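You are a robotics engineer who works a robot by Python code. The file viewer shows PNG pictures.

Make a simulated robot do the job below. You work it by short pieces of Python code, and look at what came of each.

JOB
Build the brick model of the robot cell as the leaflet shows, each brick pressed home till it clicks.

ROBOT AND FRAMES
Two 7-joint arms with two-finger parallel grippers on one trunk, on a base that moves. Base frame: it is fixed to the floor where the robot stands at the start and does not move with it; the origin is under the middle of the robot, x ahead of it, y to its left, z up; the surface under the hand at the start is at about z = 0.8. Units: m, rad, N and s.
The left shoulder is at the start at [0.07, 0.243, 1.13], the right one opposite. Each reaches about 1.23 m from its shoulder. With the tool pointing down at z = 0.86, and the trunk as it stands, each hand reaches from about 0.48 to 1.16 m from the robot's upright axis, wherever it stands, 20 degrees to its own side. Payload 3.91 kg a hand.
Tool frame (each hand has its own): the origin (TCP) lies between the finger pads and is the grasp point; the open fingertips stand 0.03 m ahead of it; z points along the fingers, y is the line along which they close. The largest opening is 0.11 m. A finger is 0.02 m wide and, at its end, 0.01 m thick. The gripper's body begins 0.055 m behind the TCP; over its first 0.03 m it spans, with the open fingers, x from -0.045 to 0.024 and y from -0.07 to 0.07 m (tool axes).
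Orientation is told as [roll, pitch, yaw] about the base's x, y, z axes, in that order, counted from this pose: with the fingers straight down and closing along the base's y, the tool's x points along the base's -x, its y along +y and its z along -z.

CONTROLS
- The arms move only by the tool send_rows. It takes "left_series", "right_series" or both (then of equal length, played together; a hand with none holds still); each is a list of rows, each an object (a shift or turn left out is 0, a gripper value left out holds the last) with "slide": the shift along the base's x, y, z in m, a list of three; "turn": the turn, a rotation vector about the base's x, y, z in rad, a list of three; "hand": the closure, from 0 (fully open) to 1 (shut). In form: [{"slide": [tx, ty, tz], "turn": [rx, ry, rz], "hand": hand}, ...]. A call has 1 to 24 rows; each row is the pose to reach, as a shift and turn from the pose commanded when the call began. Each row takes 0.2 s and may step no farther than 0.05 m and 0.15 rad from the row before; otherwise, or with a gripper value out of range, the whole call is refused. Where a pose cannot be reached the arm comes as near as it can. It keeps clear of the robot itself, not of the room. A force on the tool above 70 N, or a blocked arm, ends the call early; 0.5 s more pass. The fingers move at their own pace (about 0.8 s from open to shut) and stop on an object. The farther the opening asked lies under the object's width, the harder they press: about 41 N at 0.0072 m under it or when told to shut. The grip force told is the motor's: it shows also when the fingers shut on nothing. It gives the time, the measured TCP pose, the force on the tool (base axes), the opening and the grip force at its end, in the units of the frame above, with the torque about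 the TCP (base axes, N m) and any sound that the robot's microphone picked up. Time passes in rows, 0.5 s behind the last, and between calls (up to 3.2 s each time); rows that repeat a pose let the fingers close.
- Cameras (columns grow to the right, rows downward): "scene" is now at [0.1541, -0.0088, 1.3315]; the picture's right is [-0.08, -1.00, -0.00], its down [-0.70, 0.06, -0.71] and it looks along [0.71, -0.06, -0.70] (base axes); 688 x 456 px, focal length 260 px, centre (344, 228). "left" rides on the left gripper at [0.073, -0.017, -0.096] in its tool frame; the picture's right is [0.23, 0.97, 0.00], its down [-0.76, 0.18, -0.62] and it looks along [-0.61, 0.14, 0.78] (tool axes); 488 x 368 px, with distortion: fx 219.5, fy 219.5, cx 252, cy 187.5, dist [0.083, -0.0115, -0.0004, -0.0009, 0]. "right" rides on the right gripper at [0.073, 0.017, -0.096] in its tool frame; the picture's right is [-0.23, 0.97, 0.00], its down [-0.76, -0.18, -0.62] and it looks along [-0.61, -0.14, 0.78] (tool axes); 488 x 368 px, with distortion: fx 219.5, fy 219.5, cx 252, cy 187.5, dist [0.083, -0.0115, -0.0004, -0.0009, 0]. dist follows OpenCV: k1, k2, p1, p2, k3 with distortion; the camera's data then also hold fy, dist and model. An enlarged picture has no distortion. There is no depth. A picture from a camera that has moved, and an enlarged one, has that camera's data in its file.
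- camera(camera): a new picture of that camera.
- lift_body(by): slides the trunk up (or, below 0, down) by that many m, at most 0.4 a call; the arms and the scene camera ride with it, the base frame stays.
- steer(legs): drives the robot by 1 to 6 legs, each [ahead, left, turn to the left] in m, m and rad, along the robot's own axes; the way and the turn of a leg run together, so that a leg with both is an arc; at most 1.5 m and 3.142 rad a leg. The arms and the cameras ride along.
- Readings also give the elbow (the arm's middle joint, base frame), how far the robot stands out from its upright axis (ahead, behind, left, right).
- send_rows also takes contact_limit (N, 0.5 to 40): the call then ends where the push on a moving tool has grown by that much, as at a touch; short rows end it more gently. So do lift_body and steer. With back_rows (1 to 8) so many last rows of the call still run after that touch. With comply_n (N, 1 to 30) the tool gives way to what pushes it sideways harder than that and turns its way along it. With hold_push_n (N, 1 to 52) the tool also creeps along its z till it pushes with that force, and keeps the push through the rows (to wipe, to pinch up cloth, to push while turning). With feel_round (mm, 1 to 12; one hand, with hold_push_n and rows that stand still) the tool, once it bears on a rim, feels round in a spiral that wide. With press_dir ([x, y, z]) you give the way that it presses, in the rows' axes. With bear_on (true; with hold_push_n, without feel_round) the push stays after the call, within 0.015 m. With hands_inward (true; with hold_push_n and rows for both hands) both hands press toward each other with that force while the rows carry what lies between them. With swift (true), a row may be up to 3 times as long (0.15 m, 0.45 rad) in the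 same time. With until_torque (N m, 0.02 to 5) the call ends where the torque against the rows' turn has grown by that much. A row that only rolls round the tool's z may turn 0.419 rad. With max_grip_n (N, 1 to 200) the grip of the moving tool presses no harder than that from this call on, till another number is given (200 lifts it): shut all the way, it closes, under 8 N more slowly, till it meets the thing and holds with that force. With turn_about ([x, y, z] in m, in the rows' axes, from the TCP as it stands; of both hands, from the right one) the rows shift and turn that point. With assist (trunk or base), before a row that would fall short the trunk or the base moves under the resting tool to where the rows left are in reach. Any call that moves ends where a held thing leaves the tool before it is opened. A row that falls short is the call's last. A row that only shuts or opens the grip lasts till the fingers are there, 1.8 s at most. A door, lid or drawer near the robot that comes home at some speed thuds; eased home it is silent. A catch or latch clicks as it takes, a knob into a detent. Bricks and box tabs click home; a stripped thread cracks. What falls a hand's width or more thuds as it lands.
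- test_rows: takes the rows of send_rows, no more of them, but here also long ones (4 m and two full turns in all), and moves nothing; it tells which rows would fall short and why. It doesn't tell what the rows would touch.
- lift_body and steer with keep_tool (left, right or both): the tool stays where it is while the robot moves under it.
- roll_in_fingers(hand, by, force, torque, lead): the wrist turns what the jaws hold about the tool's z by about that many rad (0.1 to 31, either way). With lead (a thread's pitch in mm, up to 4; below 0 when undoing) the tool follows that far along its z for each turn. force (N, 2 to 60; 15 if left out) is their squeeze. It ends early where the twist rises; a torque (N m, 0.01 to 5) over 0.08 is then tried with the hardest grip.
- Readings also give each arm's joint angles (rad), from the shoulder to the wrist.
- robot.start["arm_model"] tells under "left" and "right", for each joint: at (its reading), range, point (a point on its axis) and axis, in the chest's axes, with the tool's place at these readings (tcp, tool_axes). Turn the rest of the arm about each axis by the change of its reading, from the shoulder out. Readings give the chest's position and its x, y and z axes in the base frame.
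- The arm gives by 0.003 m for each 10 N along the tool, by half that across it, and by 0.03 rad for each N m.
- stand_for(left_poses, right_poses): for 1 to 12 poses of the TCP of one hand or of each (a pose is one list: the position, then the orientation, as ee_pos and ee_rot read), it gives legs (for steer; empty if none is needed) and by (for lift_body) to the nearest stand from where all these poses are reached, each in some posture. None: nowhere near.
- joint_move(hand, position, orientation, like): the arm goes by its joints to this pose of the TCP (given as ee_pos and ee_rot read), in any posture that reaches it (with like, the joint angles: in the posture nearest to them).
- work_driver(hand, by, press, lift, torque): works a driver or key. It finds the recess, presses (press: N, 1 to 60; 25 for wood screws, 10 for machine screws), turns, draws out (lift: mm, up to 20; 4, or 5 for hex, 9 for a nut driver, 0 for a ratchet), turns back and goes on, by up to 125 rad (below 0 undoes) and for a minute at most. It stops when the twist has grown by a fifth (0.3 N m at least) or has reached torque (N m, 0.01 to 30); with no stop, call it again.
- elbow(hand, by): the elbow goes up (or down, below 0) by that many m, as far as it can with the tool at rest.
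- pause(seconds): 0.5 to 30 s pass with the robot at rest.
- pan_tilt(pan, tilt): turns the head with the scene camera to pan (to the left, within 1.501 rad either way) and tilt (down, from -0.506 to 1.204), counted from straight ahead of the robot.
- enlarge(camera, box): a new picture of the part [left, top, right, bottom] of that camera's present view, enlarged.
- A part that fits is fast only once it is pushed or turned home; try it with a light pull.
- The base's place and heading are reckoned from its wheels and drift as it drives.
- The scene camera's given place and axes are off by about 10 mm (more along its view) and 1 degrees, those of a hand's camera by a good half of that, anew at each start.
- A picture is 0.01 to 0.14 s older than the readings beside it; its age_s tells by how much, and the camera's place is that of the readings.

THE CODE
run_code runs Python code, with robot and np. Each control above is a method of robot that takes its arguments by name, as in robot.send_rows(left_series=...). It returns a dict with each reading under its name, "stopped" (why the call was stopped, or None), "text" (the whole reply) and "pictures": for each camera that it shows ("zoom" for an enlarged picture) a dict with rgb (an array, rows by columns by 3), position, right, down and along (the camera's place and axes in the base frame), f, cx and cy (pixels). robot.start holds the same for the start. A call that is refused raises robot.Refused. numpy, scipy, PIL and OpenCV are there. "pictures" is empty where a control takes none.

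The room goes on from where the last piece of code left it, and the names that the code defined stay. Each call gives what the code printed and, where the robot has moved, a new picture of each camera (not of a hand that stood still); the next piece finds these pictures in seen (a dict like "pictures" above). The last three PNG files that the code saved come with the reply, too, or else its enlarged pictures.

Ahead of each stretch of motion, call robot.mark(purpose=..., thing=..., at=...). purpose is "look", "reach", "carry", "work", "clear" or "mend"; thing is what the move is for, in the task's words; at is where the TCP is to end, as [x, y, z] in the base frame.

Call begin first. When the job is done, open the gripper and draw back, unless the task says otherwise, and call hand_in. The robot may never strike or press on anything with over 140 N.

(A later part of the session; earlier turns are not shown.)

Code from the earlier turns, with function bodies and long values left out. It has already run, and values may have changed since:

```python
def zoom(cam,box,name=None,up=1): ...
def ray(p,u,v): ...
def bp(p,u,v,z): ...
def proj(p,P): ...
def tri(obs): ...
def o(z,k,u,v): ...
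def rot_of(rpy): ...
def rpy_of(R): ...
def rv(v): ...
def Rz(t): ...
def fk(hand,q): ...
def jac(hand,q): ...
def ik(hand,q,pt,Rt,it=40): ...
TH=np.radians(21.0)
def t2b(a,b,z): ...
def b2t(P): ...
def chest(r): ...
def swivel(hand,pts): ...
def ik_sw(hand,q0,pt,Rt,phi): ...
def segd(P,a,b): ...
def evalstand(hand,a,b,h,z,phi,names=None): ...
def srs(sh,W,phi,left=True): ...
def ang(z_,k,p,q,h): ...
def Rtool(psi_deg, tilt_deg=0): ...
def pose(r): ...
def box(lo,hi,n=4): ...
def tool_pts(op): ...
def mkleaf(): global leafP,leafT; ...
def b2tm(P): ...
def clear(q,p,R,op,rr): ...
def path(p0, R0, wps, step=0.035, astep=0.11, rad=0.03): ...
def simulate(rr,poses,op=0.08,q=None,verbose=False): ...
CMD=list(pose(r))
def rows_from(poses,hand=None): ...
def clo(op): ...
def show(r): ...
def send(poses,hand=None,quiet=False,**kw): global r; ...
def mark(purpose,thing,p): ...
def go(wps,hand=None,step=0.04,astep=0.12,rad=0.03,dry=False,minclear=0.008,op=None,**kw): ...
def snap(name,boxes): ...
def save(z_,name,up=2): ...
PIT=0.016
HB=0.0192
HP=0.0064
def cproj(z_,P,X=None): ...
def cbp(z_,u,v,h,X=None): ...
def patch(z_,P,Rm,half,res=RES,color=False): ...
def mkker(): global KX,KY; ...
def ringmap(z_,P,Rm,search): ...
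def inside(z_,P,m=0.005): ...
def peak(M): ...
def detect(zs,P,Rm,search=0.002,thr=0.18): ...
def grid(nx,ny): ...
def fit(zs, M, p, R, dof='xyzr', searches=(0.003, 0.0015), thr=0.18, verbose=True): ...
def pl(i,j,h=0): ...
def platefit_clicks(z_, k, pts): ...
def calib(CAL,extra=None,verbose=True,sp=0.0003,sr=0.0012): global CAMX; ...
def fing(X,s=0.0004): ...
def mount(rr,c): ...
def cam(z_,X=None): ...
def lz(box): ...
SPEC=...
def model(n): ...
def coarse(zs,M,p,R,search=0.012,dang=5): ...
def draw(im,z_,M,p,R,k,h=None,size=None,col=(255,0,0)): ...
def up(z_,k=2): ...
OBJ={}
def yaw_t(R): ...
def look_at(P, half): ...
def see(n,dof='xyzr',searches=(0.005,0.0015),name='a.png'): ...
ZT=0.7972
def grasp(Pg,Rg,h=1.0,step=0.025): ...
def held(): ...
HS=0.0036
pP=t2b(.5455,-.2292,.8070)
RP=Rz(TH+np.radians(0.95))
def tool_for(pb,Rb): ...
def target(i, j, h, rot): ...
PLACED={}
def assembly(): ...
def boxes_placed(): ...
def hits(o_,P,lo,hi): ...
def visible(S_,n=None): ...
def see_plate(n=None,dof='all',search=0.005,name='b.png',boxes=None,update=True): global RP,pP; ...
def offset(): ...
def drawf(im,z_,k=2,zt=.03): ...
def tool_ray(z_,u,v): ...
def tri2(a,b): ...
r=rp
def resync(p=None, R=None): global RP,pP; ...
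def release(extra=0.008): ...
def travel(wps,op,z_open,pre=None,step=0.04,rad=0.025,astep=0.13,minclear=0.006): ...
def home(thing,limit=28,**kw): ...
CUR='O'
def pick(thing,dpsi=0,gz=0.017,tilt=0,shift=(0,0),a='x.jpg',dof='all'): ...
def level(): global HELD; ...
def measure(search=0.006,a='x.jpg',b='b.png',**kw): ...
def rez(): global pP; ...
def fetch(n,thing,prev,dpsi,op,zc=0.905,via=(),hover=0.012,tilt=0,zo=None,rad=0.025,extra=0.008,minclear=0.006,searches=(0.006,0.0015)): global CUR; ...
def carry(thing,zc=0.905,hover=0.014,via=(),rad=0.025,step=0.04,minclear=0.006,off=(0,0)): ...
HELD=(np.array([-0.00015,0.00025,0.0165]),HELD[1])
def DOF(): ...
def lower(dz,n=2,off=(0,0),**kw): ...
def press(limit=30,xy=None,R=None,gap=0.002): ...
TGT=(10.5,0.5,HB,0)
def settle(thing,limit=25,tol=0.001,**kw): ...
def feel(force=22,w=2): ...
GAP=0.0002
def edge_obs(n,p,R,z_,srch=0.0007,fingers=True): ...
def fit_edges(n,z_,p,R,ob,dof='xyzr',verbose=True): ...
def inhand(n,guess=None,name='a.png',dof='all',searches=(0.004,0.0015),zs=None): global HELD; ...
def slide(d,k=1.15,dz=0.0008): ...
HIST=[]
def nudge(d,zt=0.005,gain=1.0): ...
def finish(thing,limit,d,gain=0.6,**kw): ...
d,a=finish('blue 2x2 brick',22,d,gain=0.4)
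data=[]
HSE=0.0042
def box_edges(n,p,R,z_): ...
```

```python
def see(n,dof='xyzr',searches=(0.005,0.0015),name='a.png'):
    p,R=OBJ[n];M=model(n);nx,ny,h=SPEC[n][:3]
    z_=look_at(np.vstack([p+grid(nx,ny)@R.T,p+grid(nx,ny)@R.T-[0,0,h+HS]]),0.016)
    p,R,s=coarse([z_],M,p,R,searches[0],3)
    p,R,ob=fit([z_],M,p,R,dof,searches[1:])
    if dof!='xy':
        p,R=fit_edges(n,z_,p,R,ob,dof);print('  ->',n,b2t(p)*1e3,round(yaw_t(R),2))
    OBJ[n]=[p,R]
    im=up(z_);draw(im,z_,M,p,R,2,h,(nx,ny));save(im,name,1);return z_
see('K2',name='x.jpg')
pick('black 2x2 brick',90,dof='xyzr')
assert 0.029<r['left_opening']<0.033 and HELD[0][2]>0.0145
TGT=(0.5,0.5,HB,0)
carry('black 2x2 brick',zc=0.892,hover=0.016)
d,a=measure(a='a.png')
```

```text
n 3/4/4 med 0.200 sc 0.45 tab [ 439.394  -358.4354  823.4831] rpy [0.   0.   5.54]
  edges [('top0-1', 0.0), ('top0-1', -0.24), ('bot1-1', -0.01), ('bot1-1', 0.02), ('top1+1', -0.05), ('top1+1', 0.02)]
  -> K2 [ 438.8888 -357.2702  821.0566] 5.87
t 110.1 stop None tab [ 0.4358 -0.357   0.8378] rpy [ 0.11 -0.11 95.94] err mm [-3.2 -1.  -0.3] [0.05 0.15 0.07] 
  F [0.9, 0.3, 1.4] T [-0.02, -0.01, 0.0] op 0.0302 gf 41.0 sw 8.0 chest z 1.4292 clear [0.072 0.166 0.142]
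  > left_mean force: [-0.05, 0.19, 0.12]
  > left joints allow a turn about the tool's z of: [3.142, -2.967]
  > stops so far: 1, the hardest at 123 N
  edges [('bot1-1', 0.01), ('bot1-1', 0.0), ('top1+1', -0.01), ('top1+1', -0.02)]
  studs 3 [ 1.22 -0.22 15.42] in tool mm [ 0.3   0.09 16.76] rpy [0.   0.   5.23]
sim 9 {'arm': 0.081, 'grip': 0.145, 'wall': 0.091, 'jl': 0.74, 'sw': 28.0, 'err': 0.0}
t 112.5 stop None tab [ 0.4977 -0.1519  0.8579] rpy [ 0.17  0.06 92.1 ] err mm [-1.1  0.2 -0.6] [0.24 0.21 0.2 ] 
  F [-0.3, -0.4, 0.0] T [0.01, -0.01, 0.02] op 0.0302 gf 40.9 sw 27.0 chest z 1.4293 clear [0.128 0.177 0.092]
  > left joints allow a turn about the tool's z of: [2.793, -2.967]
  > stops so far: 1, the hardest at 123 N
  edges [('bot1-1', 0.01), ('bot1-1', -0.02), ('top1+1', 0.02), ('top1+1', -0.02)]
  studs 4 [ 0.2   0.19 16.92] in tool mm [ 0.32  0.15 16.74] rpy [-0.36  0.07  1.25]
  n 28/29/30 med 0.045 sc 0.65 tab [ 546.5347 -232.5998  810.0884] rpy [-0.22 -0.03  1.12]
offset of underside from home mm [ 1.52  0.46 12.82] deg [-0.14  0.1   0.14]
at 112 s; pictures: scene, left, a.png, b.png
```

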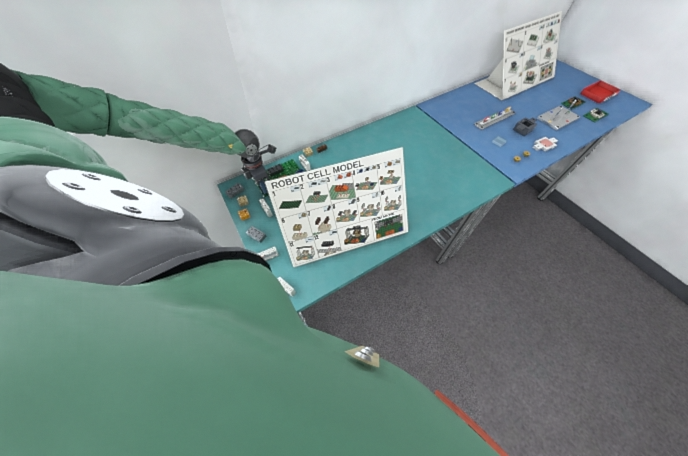

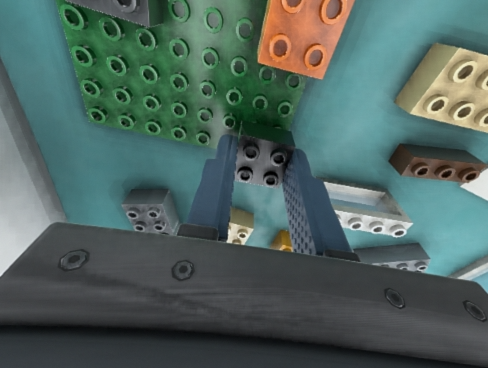

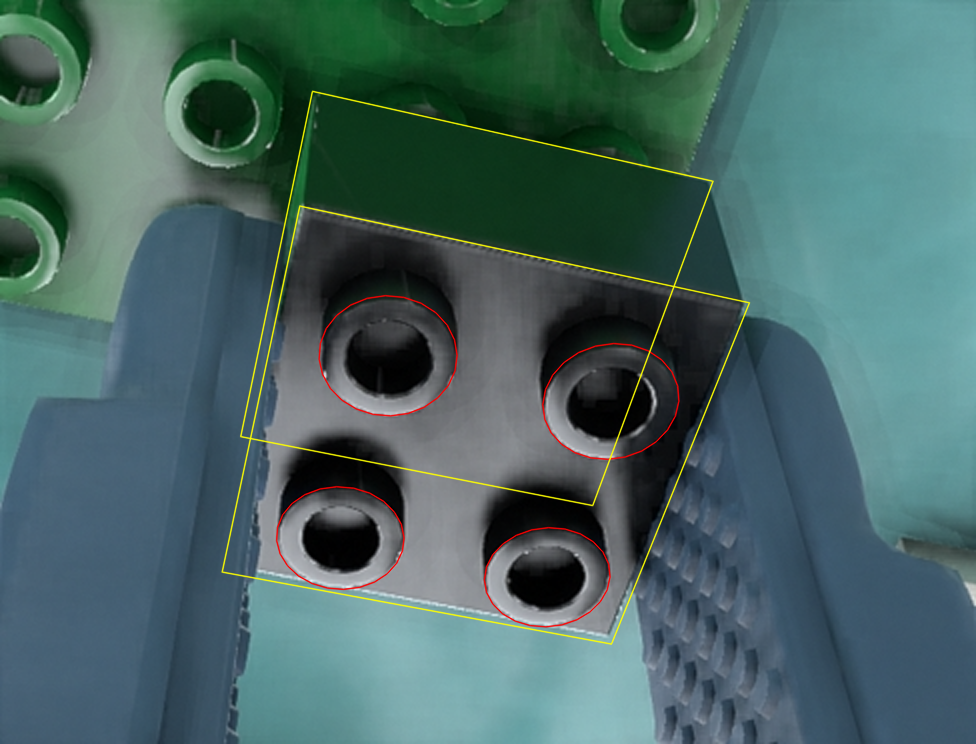

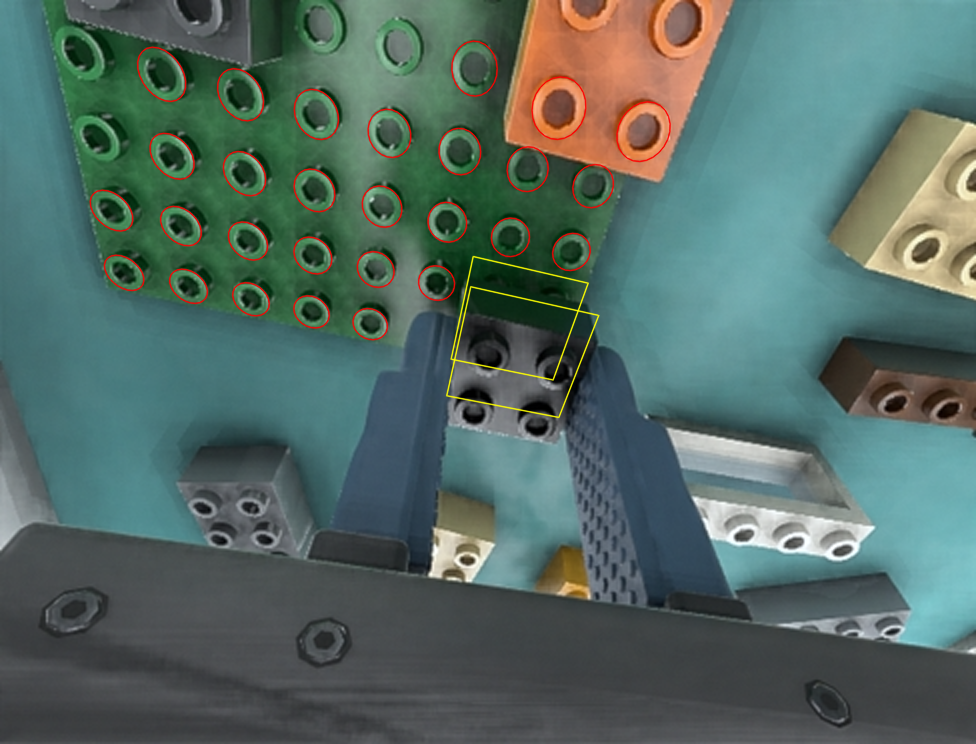

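```python
def align(d,a,tol=0.00055,z1=0.0072,z2=0.0057,rot_tol=0.45,tries=3,**kw):
    R=CMD[1].copy();p=CMD[0].copy()
    if np.abs(a).max()>rot_tol:
        D=rv(-RP@np.radians(a));pb,Rb=held();u=pb-Rb@[0,0,SPEC[CUR][2]+HS];p=u+D@(p-u);R=D@R
    dv=np.r_[-d[:2],z1-d[2]];p1=p+RP@dv
    send([(p1+[0,0,-dv[2]*.3],R),(p1,R)],quiet=True);d0=d
    d,a=measure(0.004,**kw);HIST.append((dv,d-d0));print('   asked',(dv*1e3).round(2),'got',((d-d0)*1e3).round(2))
    for k in range(tries):
        if r['stopped'] or np.hypot(*d[:2])<=tol: break
        dv=np.r_[-d[:2],min(0,z2-d[2]) if d[2]>z2-.0006 else z2-d[2]];d0=d
        send([(CMD[0]+RP@dv,CMD[1].copy())],quiet=True)
        d,a=measure(0.003,**kw);HIST.append((dv,d-d0));print('   asked',(dv*1e3).round(2),'got',((d-d0)*1e3).round(2),'F',r['left_force'])
    return d,a
def seat(thing,limit,d,a,tol=0.00055,**kw):
    assert np.hypot(*d[:2])<0.008 and d[2]>0.006
    d,a=align(d,a,tol=tol,**kw)
    if np.hypot(*d[:2])>tol*1.3 or r['stopped']: print('NOT ALIGNED');return d,a
    return finish(thing,limit,d,**{k:v for k,v in kw.items() if k in('a','b','boxes')})
d,a=seat('black 2x2 brick',22,d,a)
```

```text
edges [('bot1-1', -0.01), ('bot1-1', -0.01), ('top1+1', 0.02), ('top1+1', -0.02)]
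  studs 4 [ 0.15  0.2  17.02] in tool mm [ 0.42  0.12 16.63] rpy [-0.36  0.07  1.32]
  n 26/27/27 med 0.045 sc 0.68 tab [ 547.1426 -232.4106  809.0486] rpy [-0.3  -0.    1.15]
offset of underside from home mm [-0.53 -0.25  8.45] deg [-0.06  0.07  0.17]
   asked [-1.52 -0.46 -5.62] got [-2.05 -0.71 -4.37]
  edges [('bot1-1', -0.0), ('bot1-1', -0.01), ('top1+1', 0.02), ('top1+1', -0.02)]
  studs 4 [ 0.21  0.18 16.93] in tool mm [ 0.4   0.12 16.65] rpy [-0.36  0.07  1.34]
  n 23/25/26 med 0.047 sc 0.67 tab [ 547.8686 -232.0925  809.1918] rpy [-0.24 -0.02  1.15]
offset of underside from home mm [-0.74 -0.28  5.46] deg [-0.12  0.09  0.19]
   asked [ 0.53  0.25 -2.75] got [-0.21 -0.03 -2.99] F [-0.6, -1.1, -0.7]
  edges [('bot1-1', 0.01), ('bot1-1', -0.02), ('top1+1', 0.02), ('top1+1', -0.01)]
  studs 4 [ 0.23  0.17 16.9 ] in tool mm [ 0.37  0.12 16.68] rpy [-0.36  0.07  1.31]
  n 23/25/26 med 0.047 sc 0.67 tab [ 548.4623 -231.8265  809.1487] rpy [-0.24  0.04  1.15]
offset of underside from home mm [-0.61 -0.23  5.43] deg [-0.12  0.03  0.16]
   asked [0.74 0.28 0.  ] got [ 0.13  0.05 -0.03] F [0.6, 0.2, 0.3]
  edges [('bot1-1', 0.01), ('bot1-1', -0.02), ('top1+1', 0.02), ('top1+1', -0.01)]
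  studs 4 [ 0.27  0.15 16.84] in tool mm [ 0.36  0.13 16.71] rpy [-0.36  0.07  1.3 ]
  n 24/26/26 med 0.042 sc 0.67 tab [ 547.9729 -232.0298  809.2062] rpy [-0.27  0.05  1.14]
offset of underside from home mm [0.48 0.2  5.37] deg [-0.09  0.02  0.15]
   asked [0.61 0.23 0.  ] got [ 1.08  0.43 -0.06] F [0.3, 0.3, 0.0]
t 116.6 stop stopped in row 6 (left hand): the force on the tool changed by as much as was asked; the commanded pose now lies on the row's line, as far along as the tool got tab [ 0.4966 -0.1542  0.8454] rpy [ 0.17 -0.06 92.1 ] err mm [-1.3 -2.5 11.2] [0.35 0.25 0.2 ] 
  F [2.1, -0.9, 1.7] T [0.08, 0.06, -0.01] op 0.0302 gf 40.8 sw 27.0 chest z 1.429 clear [0.125 0.182 0.093]
  > left joints allow a turn about the tool's z of: [2.793, -2.967]
  > heard: click
  > stops so far: 1, the hardest at 123 N
  > stopped in row 6 (left hand): the force on the tool changed by as much as was asked; the commanded pose now lies on the row's line, as far along as the tool got
  edges [('bot1-1', 0.0), ('bot1-1', 0.0), ('top1+1', 0.03), ('top1+1', -0.0)]
  studs 4 [ 0.38  0.11 16.71] in tool mm [ 0.41  0.09 16.59] rpy [-0.36  0.07  1.42]
  n 24/25/25 med 0.035 sc 0.68 tab [ 548.0472 -231.8002  809.1851] rpy [-0.43 -0.02  1.12]
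offset of underside from home mm [ 0.12 -0.18  0.54] deg [0.07 0.09 0.3 ]
HOME K2
at 117 s; pictures: scene, left, b.png
```

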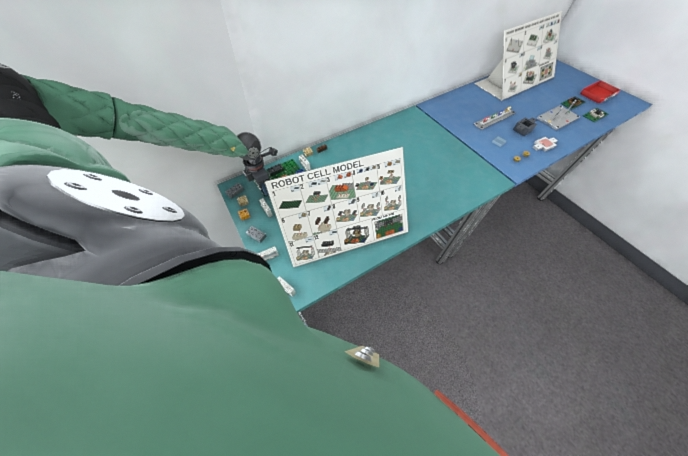

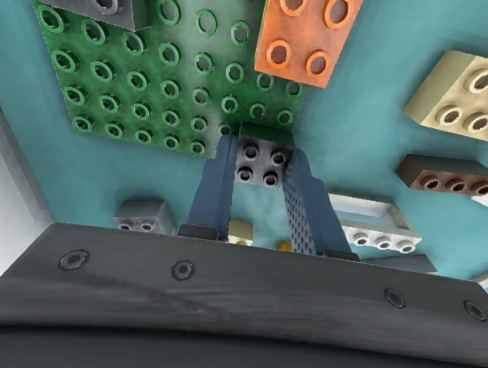

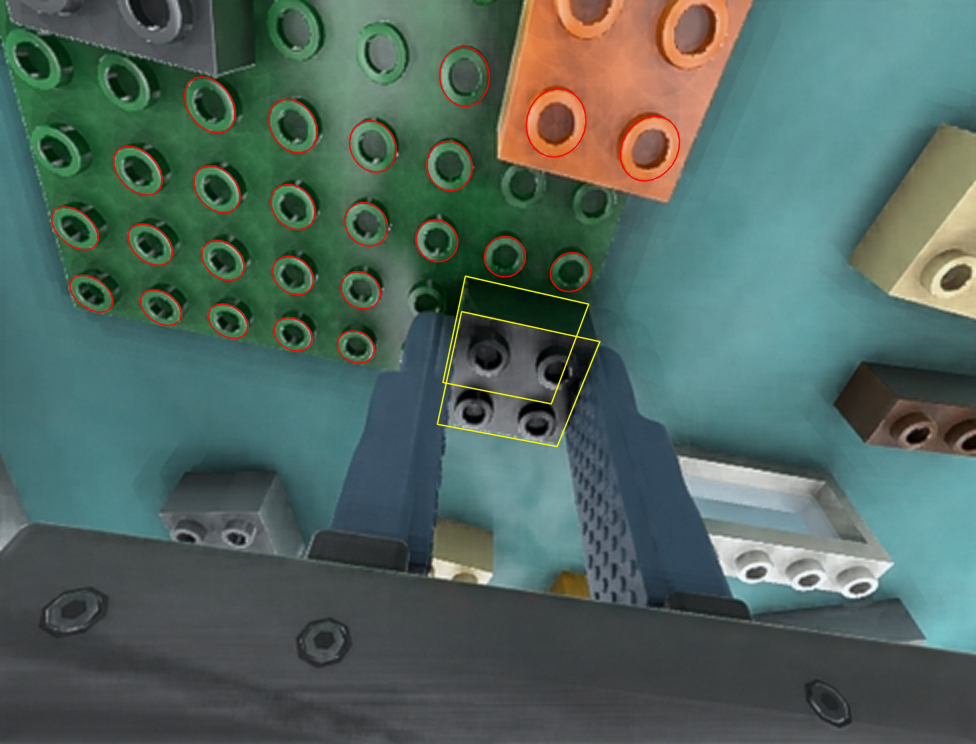

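```python
OBJ['T1'][0]+=Rz(TH)@[.005,-.002,0];OBJ['Y'][0]+=Rz(TH)@[.005,-.002,0]
OBJ['G1'][0]=t2b(.5582+.012,-.0369-.019,ZT+HB+HS)
fetch('T1','tan 2x2 brick','black 2x2 brick',90,0.044,zc=0.888)
see('G1',searches=(0.007,0.0015),name='b.png');see('Y',name='x.jpg');
```

```text
sim 5 {'arm': 0.131, 'grip': 0.164, 'wall': 0.083, 'jl': 0.71, 'sw': 37.0, 'err': 0.0}
t 119.1 stop None tab [ 0.5002 -0.0649  0.8648] rpy [-0.17  0.   82.71] err mm [-2.1 -1.3  0.5] [ 0.04 -0.17  0.41] 
  F [0.4, 0.2, -0.6] T [-0.03, -0.01, -0.02] op 0.0444 gf 0.1 sw 37.0 chest z 1.4292 clear [0.163 0.181 0.086]
  > left joints allow a turn about the tool's z of: [2.618, -3.316]
  > stops so far: 1, the hardest at 123 N
  n 4/4/4 med 0.013 sc 0.76 tab [500.2815 -58.6988 822.0312] rpy [ 0.    0.   -8.02]
  edges [('top0-1', -0.0), ('top0-1', 0.0), ('bot1-1', 0.01), ('bot1-1', 0.01), ('top1+1', 0.01), ('top1+1', 0.01)]
  -> T1 [500.2734 -58.616  821.94  ] -7.99
  n 3/5/8 med 0.184 sc 0.25 tab [564.9488 -54.4858 819.898 ] rpy [  0.     0.   104.35]
  edges [('top0+1', -0.05), ('bot1+1', -0.4)]
  -> G1 [564.5432 -55.0372 821.0945] 104.35
  n 2/3/4 med 0.060 sc 0.24 tab [442.9038 -45.645  824.3002] rpy [ 0.    0.   -8.42]
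  edges [('top0-1', 0.06), ('top0-1', -0.05)]
  -> Y [442.655  -45.0404 823.4244] -9.63
at 119 s; pictures: scene, left, a.png, b.png
```

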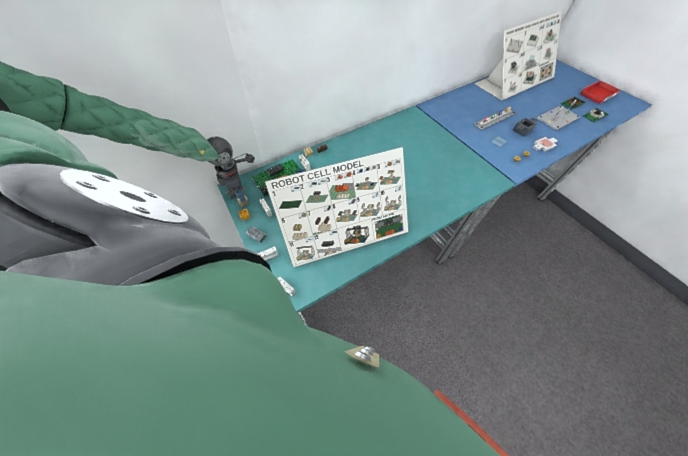

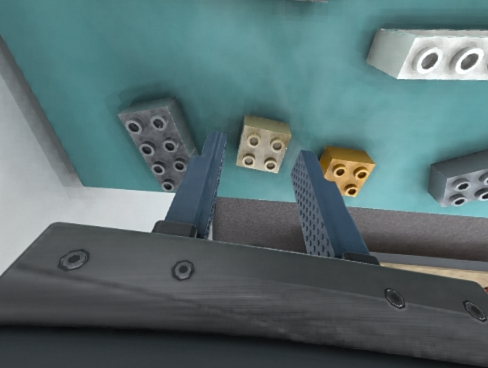

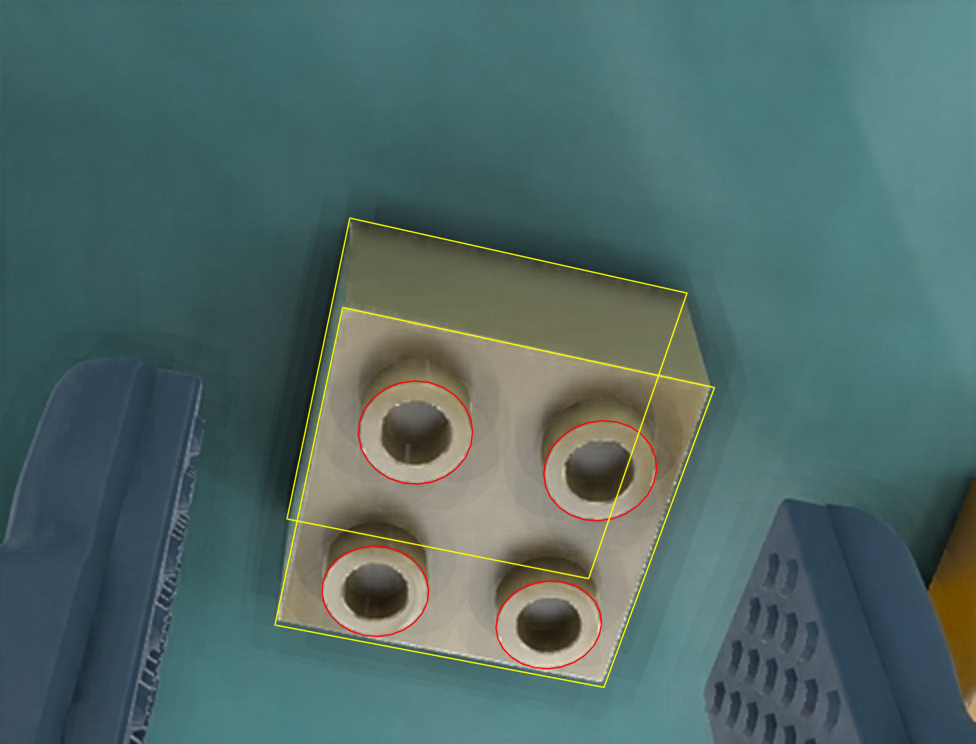

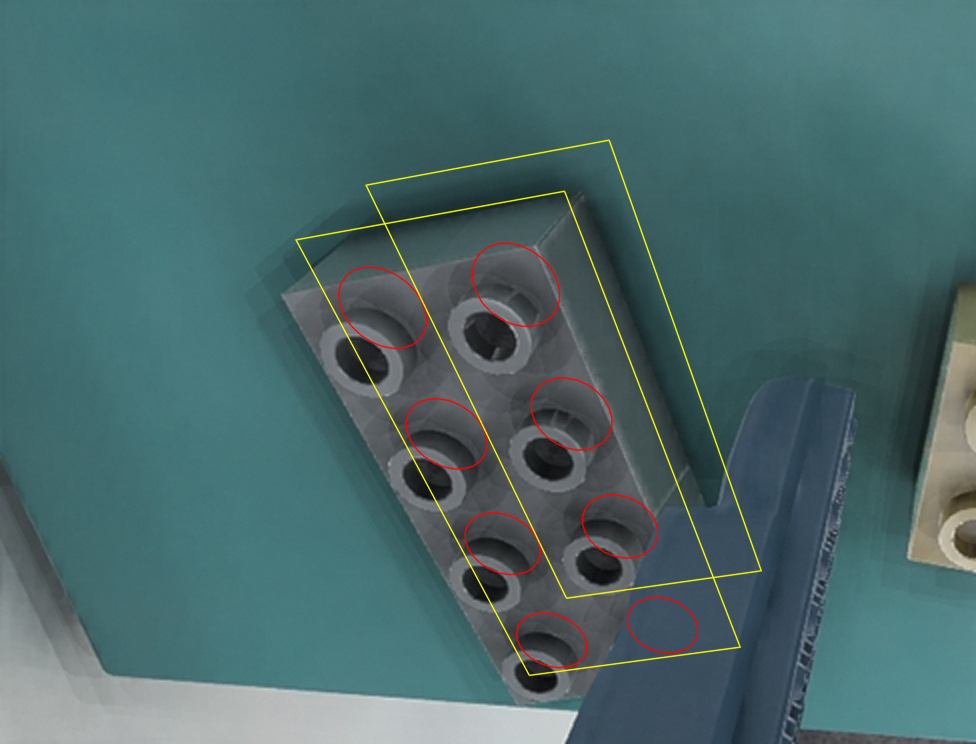

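```python
zt=OBJ['T1'][0][2]
OBJ['G1']=[t2b(.568,-.046,zt),Rz(TH+np.radians(106))];see('G1',searches=(0.008,0.0015),name='c.png')
OBJ['Y']=[t2b(.4355,-.040,zt),Rz(TH+np.radians(-4))];see('Y',searches=(0.007,0.0015),name='x.jpg')
pick('tan 2x2 brick',90,dof='xyzr')
assert 0.029<r['left_opening']<0.033 and HELD[0][2]>0.0145
TGT=(5.5,5.5,2*HB,0)
carry('tan 2x2 brick',zc=0.895,hover=0.015)
d,a=measure(a='a.png')
```

```text
n 7/7/8 med 0.034 sc 0.81 tab [567.8876 -48.9226 821.6465] rpy [  0.     0.   105.25]
  edges [('bot0-1', -0.09), ('bot0-1', -0.03), ('top0+1', -0.07), ('top1-1', -0.0), ('top1-1', -0.07), ('bot1+1', -0.01), ('bot1+1', 0.05)]
  -> G1 [567.9086 -48.8354 821.6227] 105.22
  n 3/3/4 med 0.006 sc 0.75 tab [436.0273 -40.2759 822.6438] rpy [ 0.    0.   -4.18]
  edges [('top0-1', 0.01), ('top0-1', 0.01), ('bot1-1', 0.01), ('bot1-1', 0.01)]
  -> Y [435.7501 -39.947  822.2281] -4.11
t 121.0 stop None tab [ 0.4975 -0.0581  0.8388] rpy [ 0.06  0.   82.13] err mm [-3.  -0.5 -0.1] [-0.01  0.06  0.12] 
  F [-0.4, 0.0, -1.0] T [0.0, -0.03, -0.02] op 0.0303 gf 40.5 sw 39.0 chest z 1.4289 clear [0.165 0.192 0.088]
  > left_mean force: [-0.03, 0.03, -0.02]
  > left joints allow a turn about the tool's z of: [2.618, -3.316]
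  > stops so far: 1, the hardest at 123 N
  edges [('bot1-1', -0.02), ('bot1-1', 0.01), ('top1+1', 0.0), ('top1+1', -0.0)]
  studs 4 [ 1.34  0.22 17.82] in tool mm [ 1.43  0.2  17.68] rpy [ 0.    0.   -8.44]
sim 8 {'arm': 0.166, 'grip': 0.173, 'wall': 0.01, 'jl': 0.7, 'sw': 17.0, 'err': 0.0}
t 123.1 stop None tab [ 0.5765 -0.2283  0.879 ] rpy [-0.06  0.4  91.36] err mm [-3.8 -0.3  0.9] [ 0.04 -0.03 -0.22] 
  F [-1.1, 0.6, -0.5] T [0.0, -0.01, 0.03] op 0.0303 gf 41.1 sw 17.0 chest z 1.431 clear [0.177 0.243 0.014]
  > left joints allow a turn about the tool's z of: [2.618, -3.142]
  > stops so far: 1, the hardest at 123 N
  edges [('bot1-1', 0.0), ('bot1-1', -0.0), ('top1+1', 0.0), ('top1+1', -0.0)]
  studs 4 [ 1.55  0.18 17.53] in tool mm [ 1.58  0.17 17.47] rpy [-0.43 -0.02  1.16]
  n 36/37/37 med 0.099 sc 0.60 tab [ 548.1306 -232.8182  807.7549] rpy [0.01 0.14 1.5 ]
offset of underside from home mm [-0.11  0.79 14.54] deg [-0.44 -0.16 -0.34]
at 123 s; pictures: scene, left, c.png, a.png, b.png
```

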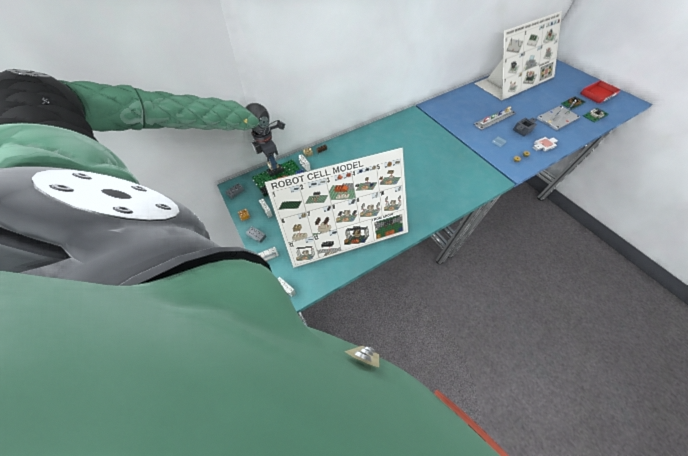

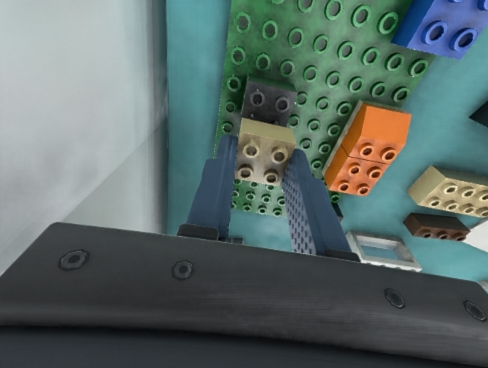

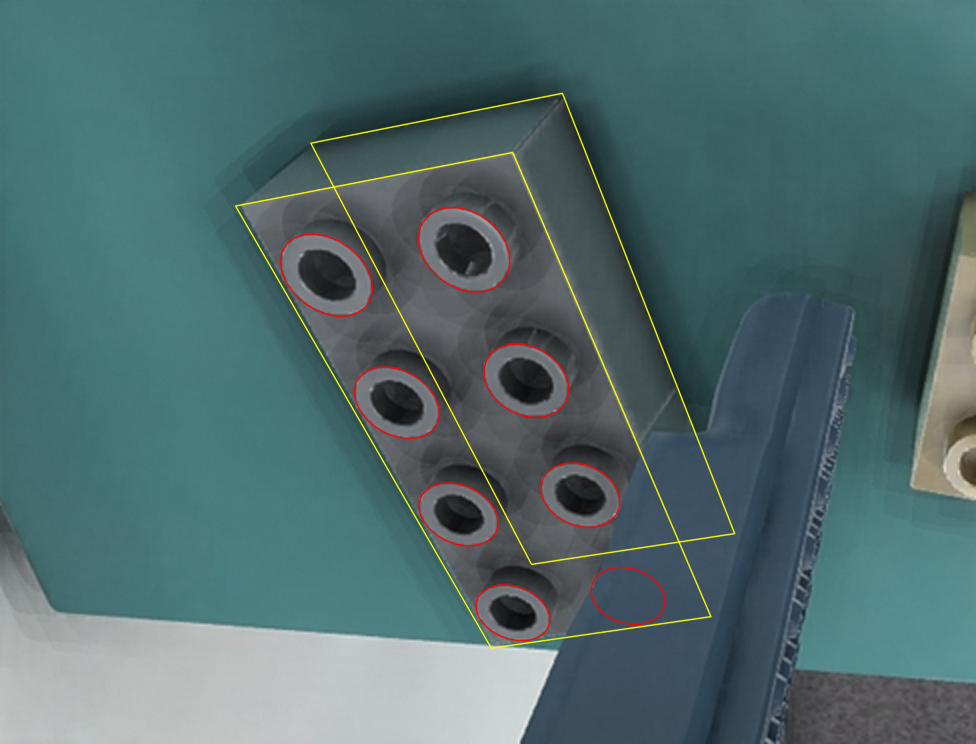

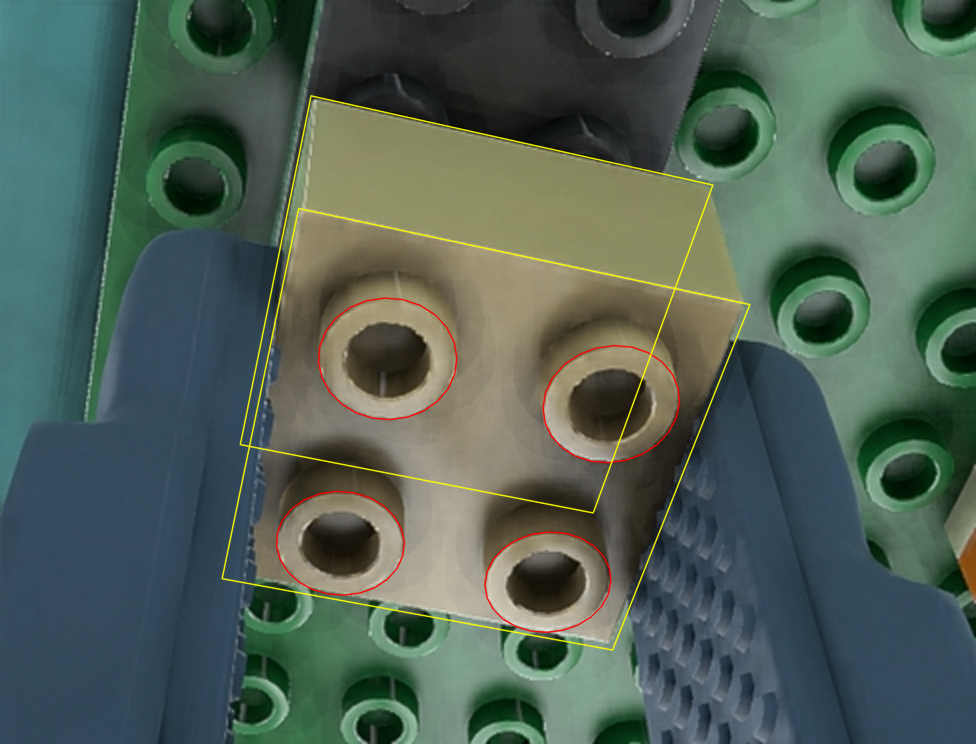

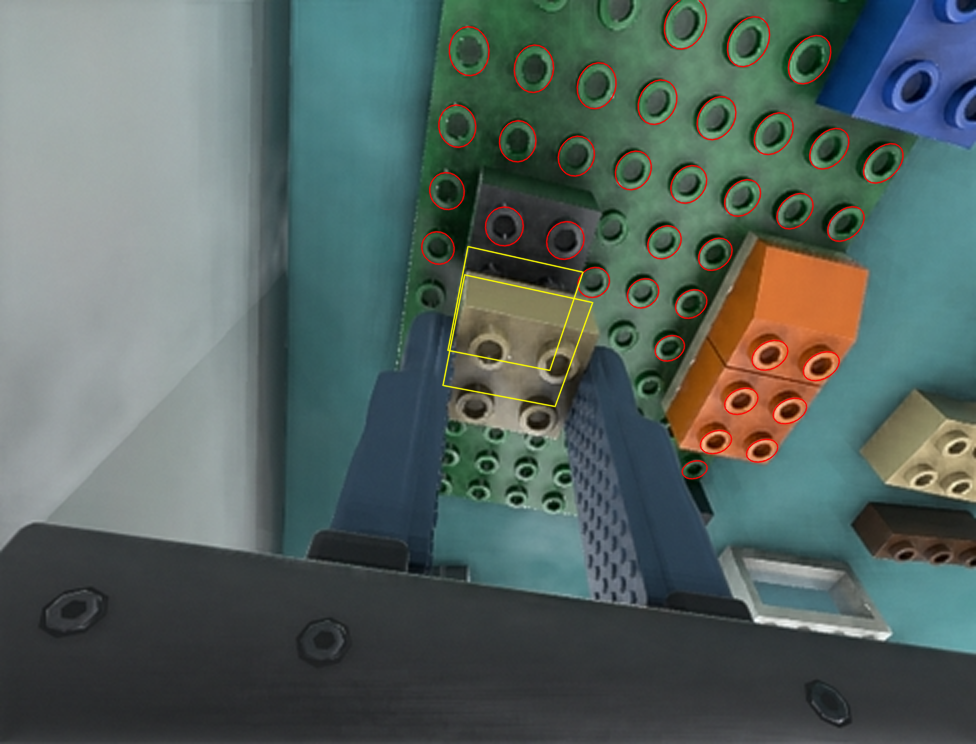

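```python
def rez():
    global pP,RP
    c=pP+RP@pl(*TGT[:2]);RP=Rz(np.arctan2(RP[1,0],RP[0,0]));pP=c-RP@pl(*TGT[:2])
    dz=0.807-pP[2]; pP=pP+[0,0,dz]; CMD[0]=CMD[0]+[0,0,dz]
def align(d,a,tol=0.00065,z1=0.0065,z2=0.0056,rot_tol=0.6,tries=3,**kw):
    R=CMD[1].copy();p=CMD[0].copy()
    if np.abs(a).max()>rot_tol:
        D=rv(-RP@np.radians(a));pb,Rb=held();u=pb-Rb@[0,0,SPEC[CUR][2]+HS];p=u+D@(p-u);R=D@R
    dv=np.r_[-d[:2]*0.9,z1-d[2]];p1=p+RP@dv
    send([(p1+[0,0,-dv[2]*.3],R),(p1,R)],quiet=True);d0=d
    d,a=measure(0.004,**kw);HIST.append((dv,d-d0));print('   asked',(dv*1e3).round(2),'got',((d-d0)*1e3).round(2))
    for k in range(tries):
        if r['stopped'] or np.hypot(*d[:2])<=tol: break
        w=-d[:2].copy()
        if w@dv[:2]<0: w=w+w/np.linalg.norm(w)*0.0005
        dv=np.r_[w,min(0,z2-d[2]) if d[2]>z2-.0007 else z2-d[2]];d0=d
        send([(CMD[0]+RP@dv,CMD[1].copy())],quiet=True)
        d,a=measure(0.003,**kw);HIST.append((dv,d-d0));print('   asked',(dv*1e3).round(2),'got',((d-d0)*1e3).round(2),'F',r['left_force'])
    return d,a
def seat(thing,limit,d,a,tol=0.00065,**kw):
    assert np.hypot(*d[:2])<0.008 and d[2]>0.006
    d,a=align(d,a,tol=tol,**kw)
    if np.hypot(*d[:2])>tol*1.15 or r['stopped']: print('NOT ALIGNED');return d,a
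    return finish(thing,limit,d,**{k:v for k,v in kw.items() if k in('a','b','boxes')})
d,a=seat('tan 2x2 brick',22,d,a)
```

```text
edges [('bot1-1', 0.01), ('bot1-1', -0.01), ('top1+1', 0.0), ('top1+1', -0.02)]
  studs 4 [ 1.64  0.14 17.38] in tool mm [ 1.6   0.16 17.47] rpy [-0.43 -0.02  1.1 ]
  n 35/35/35 med 0.079 sc 0.62 tab [ 548.256  -232.5282  807.9832] rpy [0.   0.18 1.56]
offset of underside from home mm [-0.14 -0.26  6.29] deg [-0.43 -0.2  -0.46]
   asked [ 0.1  -0.71 -8.04] got [-0.03 -1.05 -8.26]
t 125.8 stop stopped in row 6 (left hand): the force on the tool changed by as much as was asked; the commanded pose now lies on the row's line, as far along as the tool got tab [ 0.5802 -0.2303  0.8647] rpy [ 0.    0.17 91.59] err mm [ 0.  -0.5 11.6] [0.23 0.11 0.01] 
  F [1.5, -1.5, 3.0] T [0.08, 0.02, 0.01] op 0.0303 gf 41.0 sw 17.0 chest z 1.4301 clear [0.174 0.252 0.01 ]
  > left joints allow a turn about the tool's z of: [2.618, -3.142]
  > heard: click
  > stops so far: 1, the hardest at 123 N
  > stopped in row 6 (left hand): the force on the tool changed by as much as was asked; the commanded pose now lies on the row's line, as far along as the tool got
  edges [('bot1-1', -0.0), ('bot1-1', 0.02), ('top1+1', 0.01), ('top1+1', -0.0)]
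  studs 4 [ 1.62  0.15 17.41] in tool mm [ 1.48  0.19 17.61] rpy [-0.43 -0.02  1.19]
  n 33/35/35 med 0.092 sc 0.64 tab [ 548.1291 -232.2655  807.995 ] rpy [-0.12  0.1   1.29]
offset of underside from home mm [ 0.07 -0.13  0.27] deg [-0.31 -0.12 -0.1 ]
HOME T1
at 126 s; pictures: scene, left, b.png
```

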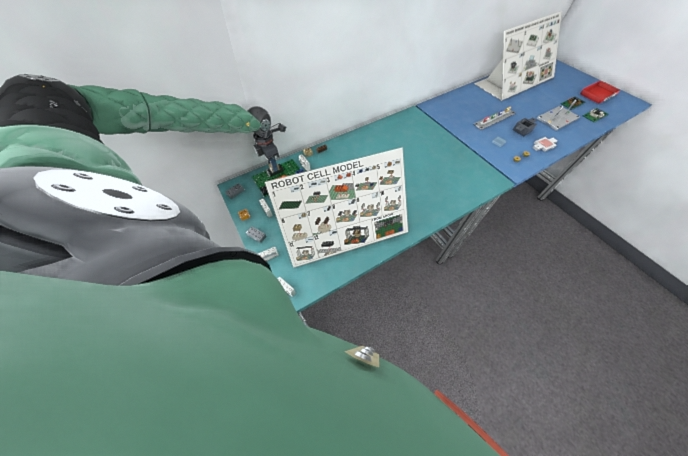

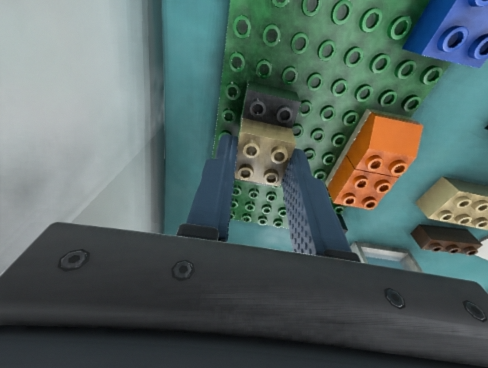

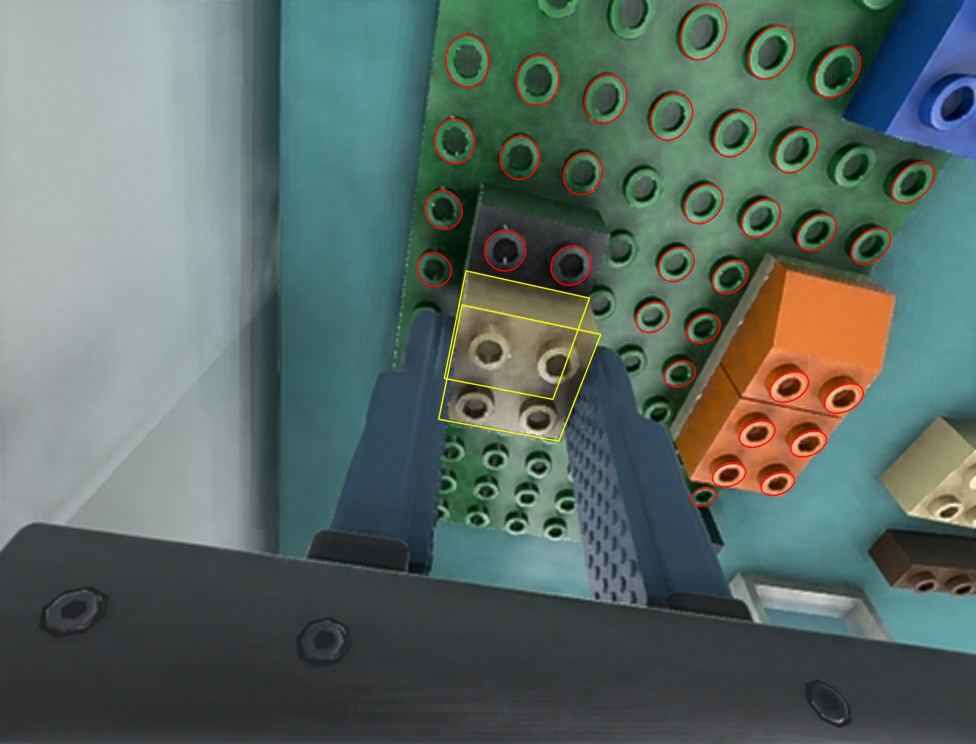

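```python
fetch('Y','yellow 2x2 brick','tan 2x2 brick',90,0.044,zc=0.90)
```

```text
sim 9 {'arm': 0.118, 'grip': 0.127, 'wall': 0.011, 'jl': 0.56, 'sw': 42.0, 'err': 0.0}
t 129.0 stop None tab [ 0.4332 -0.0409  0.8659] rpy [-0.23 -0.11 86.03] err mm [-2.  -1.8  1.6] [ 0.18 -0.19  0.14] 
  F [-0.3, -0.6, 0.5] T [-0.01, -0.02, 0.0] op 0.0443 gf 0.1 sw 42.0 chest z 1.4307 clear [0.115 0.135 0.15 ]
  > left joints allow a turn about the tool's z of: [2.793, -2.967]
  > stops so far: 1, the hardest at 123 N
  n 4/4/4 med 0.036 sc 0.67 tab [435.1149 -39.9981 820.0035] rpy [ 0.    0.   -4.02]
  edges [('top0-1', -0.01), ('top0-1', 0.05), ('bot1-1', 0.03), ('bot1-1', -0.0), ('top1+1', 0.04), ('top1+1', 0.0)]
  -> Y [435.1127 -40.0316 820.1883] -4.01
at 129 s; pictures: scene, left, a.png
```

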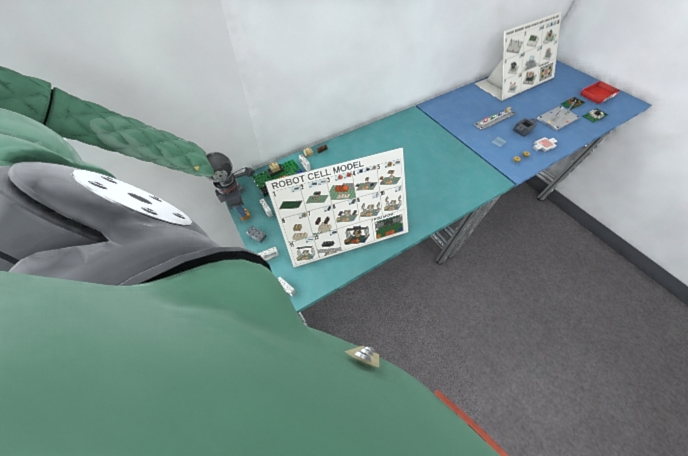

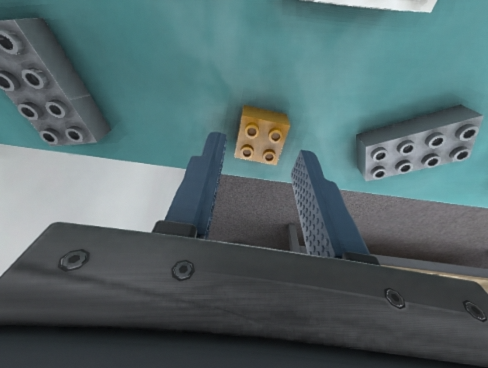

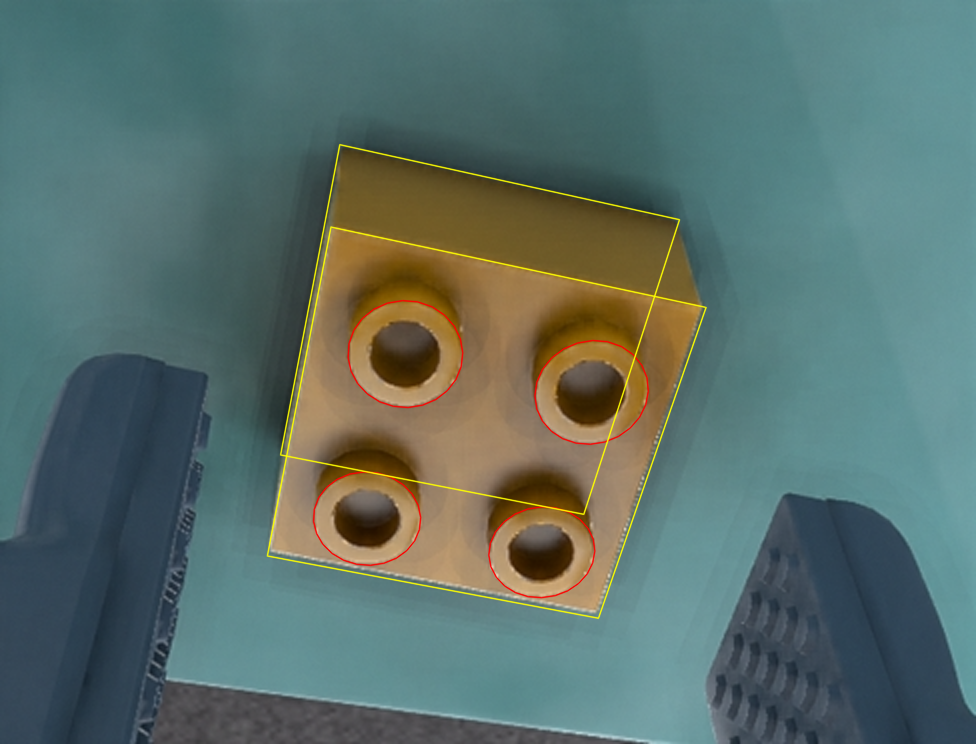

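```python
OBJ['G2'][0]=t2b(.328,-.047,OBJ['Y'][0][2]);see('G2',searches=(0.007,0.0015),name='x.jpg')
pick('yellow 2x2 brick',90,dof='xyzr')
assert 0.029<r['left_opening']<0.033 and HELD[0][2]>0.0145
TGT=(0.5,0.5,2*HB,0)
carry('yellow 2x2 brick',zc=0.90,hover=0.015)
d,a=measure(b='c.png')
d,a=seat('yellow 2x2 brick',22,d,a)
```

```text
n 8/8/8 med 0.024 sc 0.73 tab [328.5425 -46.976  820.6734] rpy [ 0.    0.   26.58]
  edges [('top0-1', -0.0), ('top0-1', 0.12), ('bot0+1', 0.01), ('top1+1', 0.01), ('top1+1', -0.0)]
  -> G2 [328.6422 -47.0369 820.8069] 26.57
t 130.7 stop None tab [ 0.4337 -0.0397  0.8386] rpy [-0.06 -0.17 85.91] err mm [-1.7 -0.3  1.4] [ 0.18 -0.   -0.08] 
  F [0.4, -0.8, -0.2] T [0.0, -0.05, 0.01] op 0.0304 gf 41.0 sw 42.0 chest z 1.4303 clear [0.121 0.146 0.149]
  > left_mean force: [-0.09, 0.01, 0.05]
  > left joints allow a turn about the tool's z of: [2.967, -2.967]
  > stops so far: 1, the hardest at 123 N
  edges [('bot1-1', 0.0), ('bot1-1', 0.0), ('top1+1', 0.02), ('top1+1', -0.01)]
  studs 4 [ 1.    0.16 16.93] in tool mm [ 0.95  0.17 16.99] rpy [ 0.    0.   -3.85]
sim 6 {'arm': 0.116, 'grip': 0.125, 'wall': 0.092, 'jl': 0.55, 'sw': 26.0, 'err': 0.0}
t 132.3 stop None tab [ 0.4951 -0.1512  0.8782] rpy [-0.06 -0.06 91.24] err mm [-3.6 -0.1  0.8] [ 0.07 -0.03  0.11] 
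  F [-0.4, -0.1, -0.4] T [-0.01, 0.02, 0.02] op 0.0304 gf 40.8 sw 27.0 chest z 1.431 clear [0.13  0.165 0.095]
  > left joints allow a turn about the tool's z of: [2.793, -2.967]
  > stops so far: 1, the hardest at 123 N
  edges [('bot1-1', 0.0), ('bot1-1', -0.01), ('top1+1', 0.02), ('top1+1', 0.01)]
  studs 4 [ 0.85  0.25 17.2 ] in tool mm [ 1.07  0.18 16.82] rpy [-0.    0.    1.19]
  n 28/30/30 med 0.044 sc 0.64 tab [ 549.1048 -232.5972  806.965 ] rpy [0.08 0.03 1.16]
offset of underside from home mm [-1.18  0.16 15.07] deg [-0.08 -0.03  0.03]
  edges [('bot1-1', 0.01), ('bot1-1', -0.02), ('top1+1', 0.01), ('top1+1', 0.01)]
  studs 4 [ 0.9   0.23 17.11] in tool mm [ 1.11  0.17 16.78] rpy [-0.    0.    1.17]
  n 26/29/29 med 0.045 sc 0.64 tab [ 548.9122 -232.8106  806.6061] rpy [0.18 0.13 1.19]
offset of underside from home mm [0.1  0.26 6.68] deg [-0.18 -0.13 -0.02]
   asked [ 1.06 -0.15 -8.57] got [ 1.28  0.1  -8.38]
t 134.9 stop stopped in row 6 (left hand): the force on the tool changed by as much as was asked; the commanded pose now lies on the row's line, as far along as the tool got tab [ 0.4963 -0.1539  0.8632] rpy [ 0.   -0.17 91.24] err mm [-2.5 -2.3 11.7] [0.16 0.06 0.11] 
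  F [0.7, -0.5, 3.1] T [0.03, 0.05, 0.01] op 0.0304 gf 41.5 sw 26.0 chest z 1.4308 clear [0.127 0.173 0.094]
  > left joints allow a turn about the tool's z of: [2.793, -2.967]
  > heard: click
  > stops so far: 1, the hardest at 123 N
  > stopped in row 6 (left hand): the force on the tool changed by as much as was asked; the commanded pose now lies on the row's line, as far along as the tool got
  edges [('bot1-1', 0.04), ('bot1-1', -0.04), ('top1+1', 0.01), ('top1+1', 0.01)]
  studs 4 [ 0.96  0.19 17.  ] in tool mm [ 1.06  0.16 16.81] rpy [-0.    0.    1.16]
  n 28/29/29 med 0.051 sc 0.65 tab [ 548.9154 -232.5316  807.1224] rpy [-0.08  0.06  1.24]
offset of underside from home mm [ 0.15 -0.18  0.43] deg [ 0.08 -0.06 -0.08]
HOME Y
at 135 s; pictures: scene, left, c.png, b.png
```

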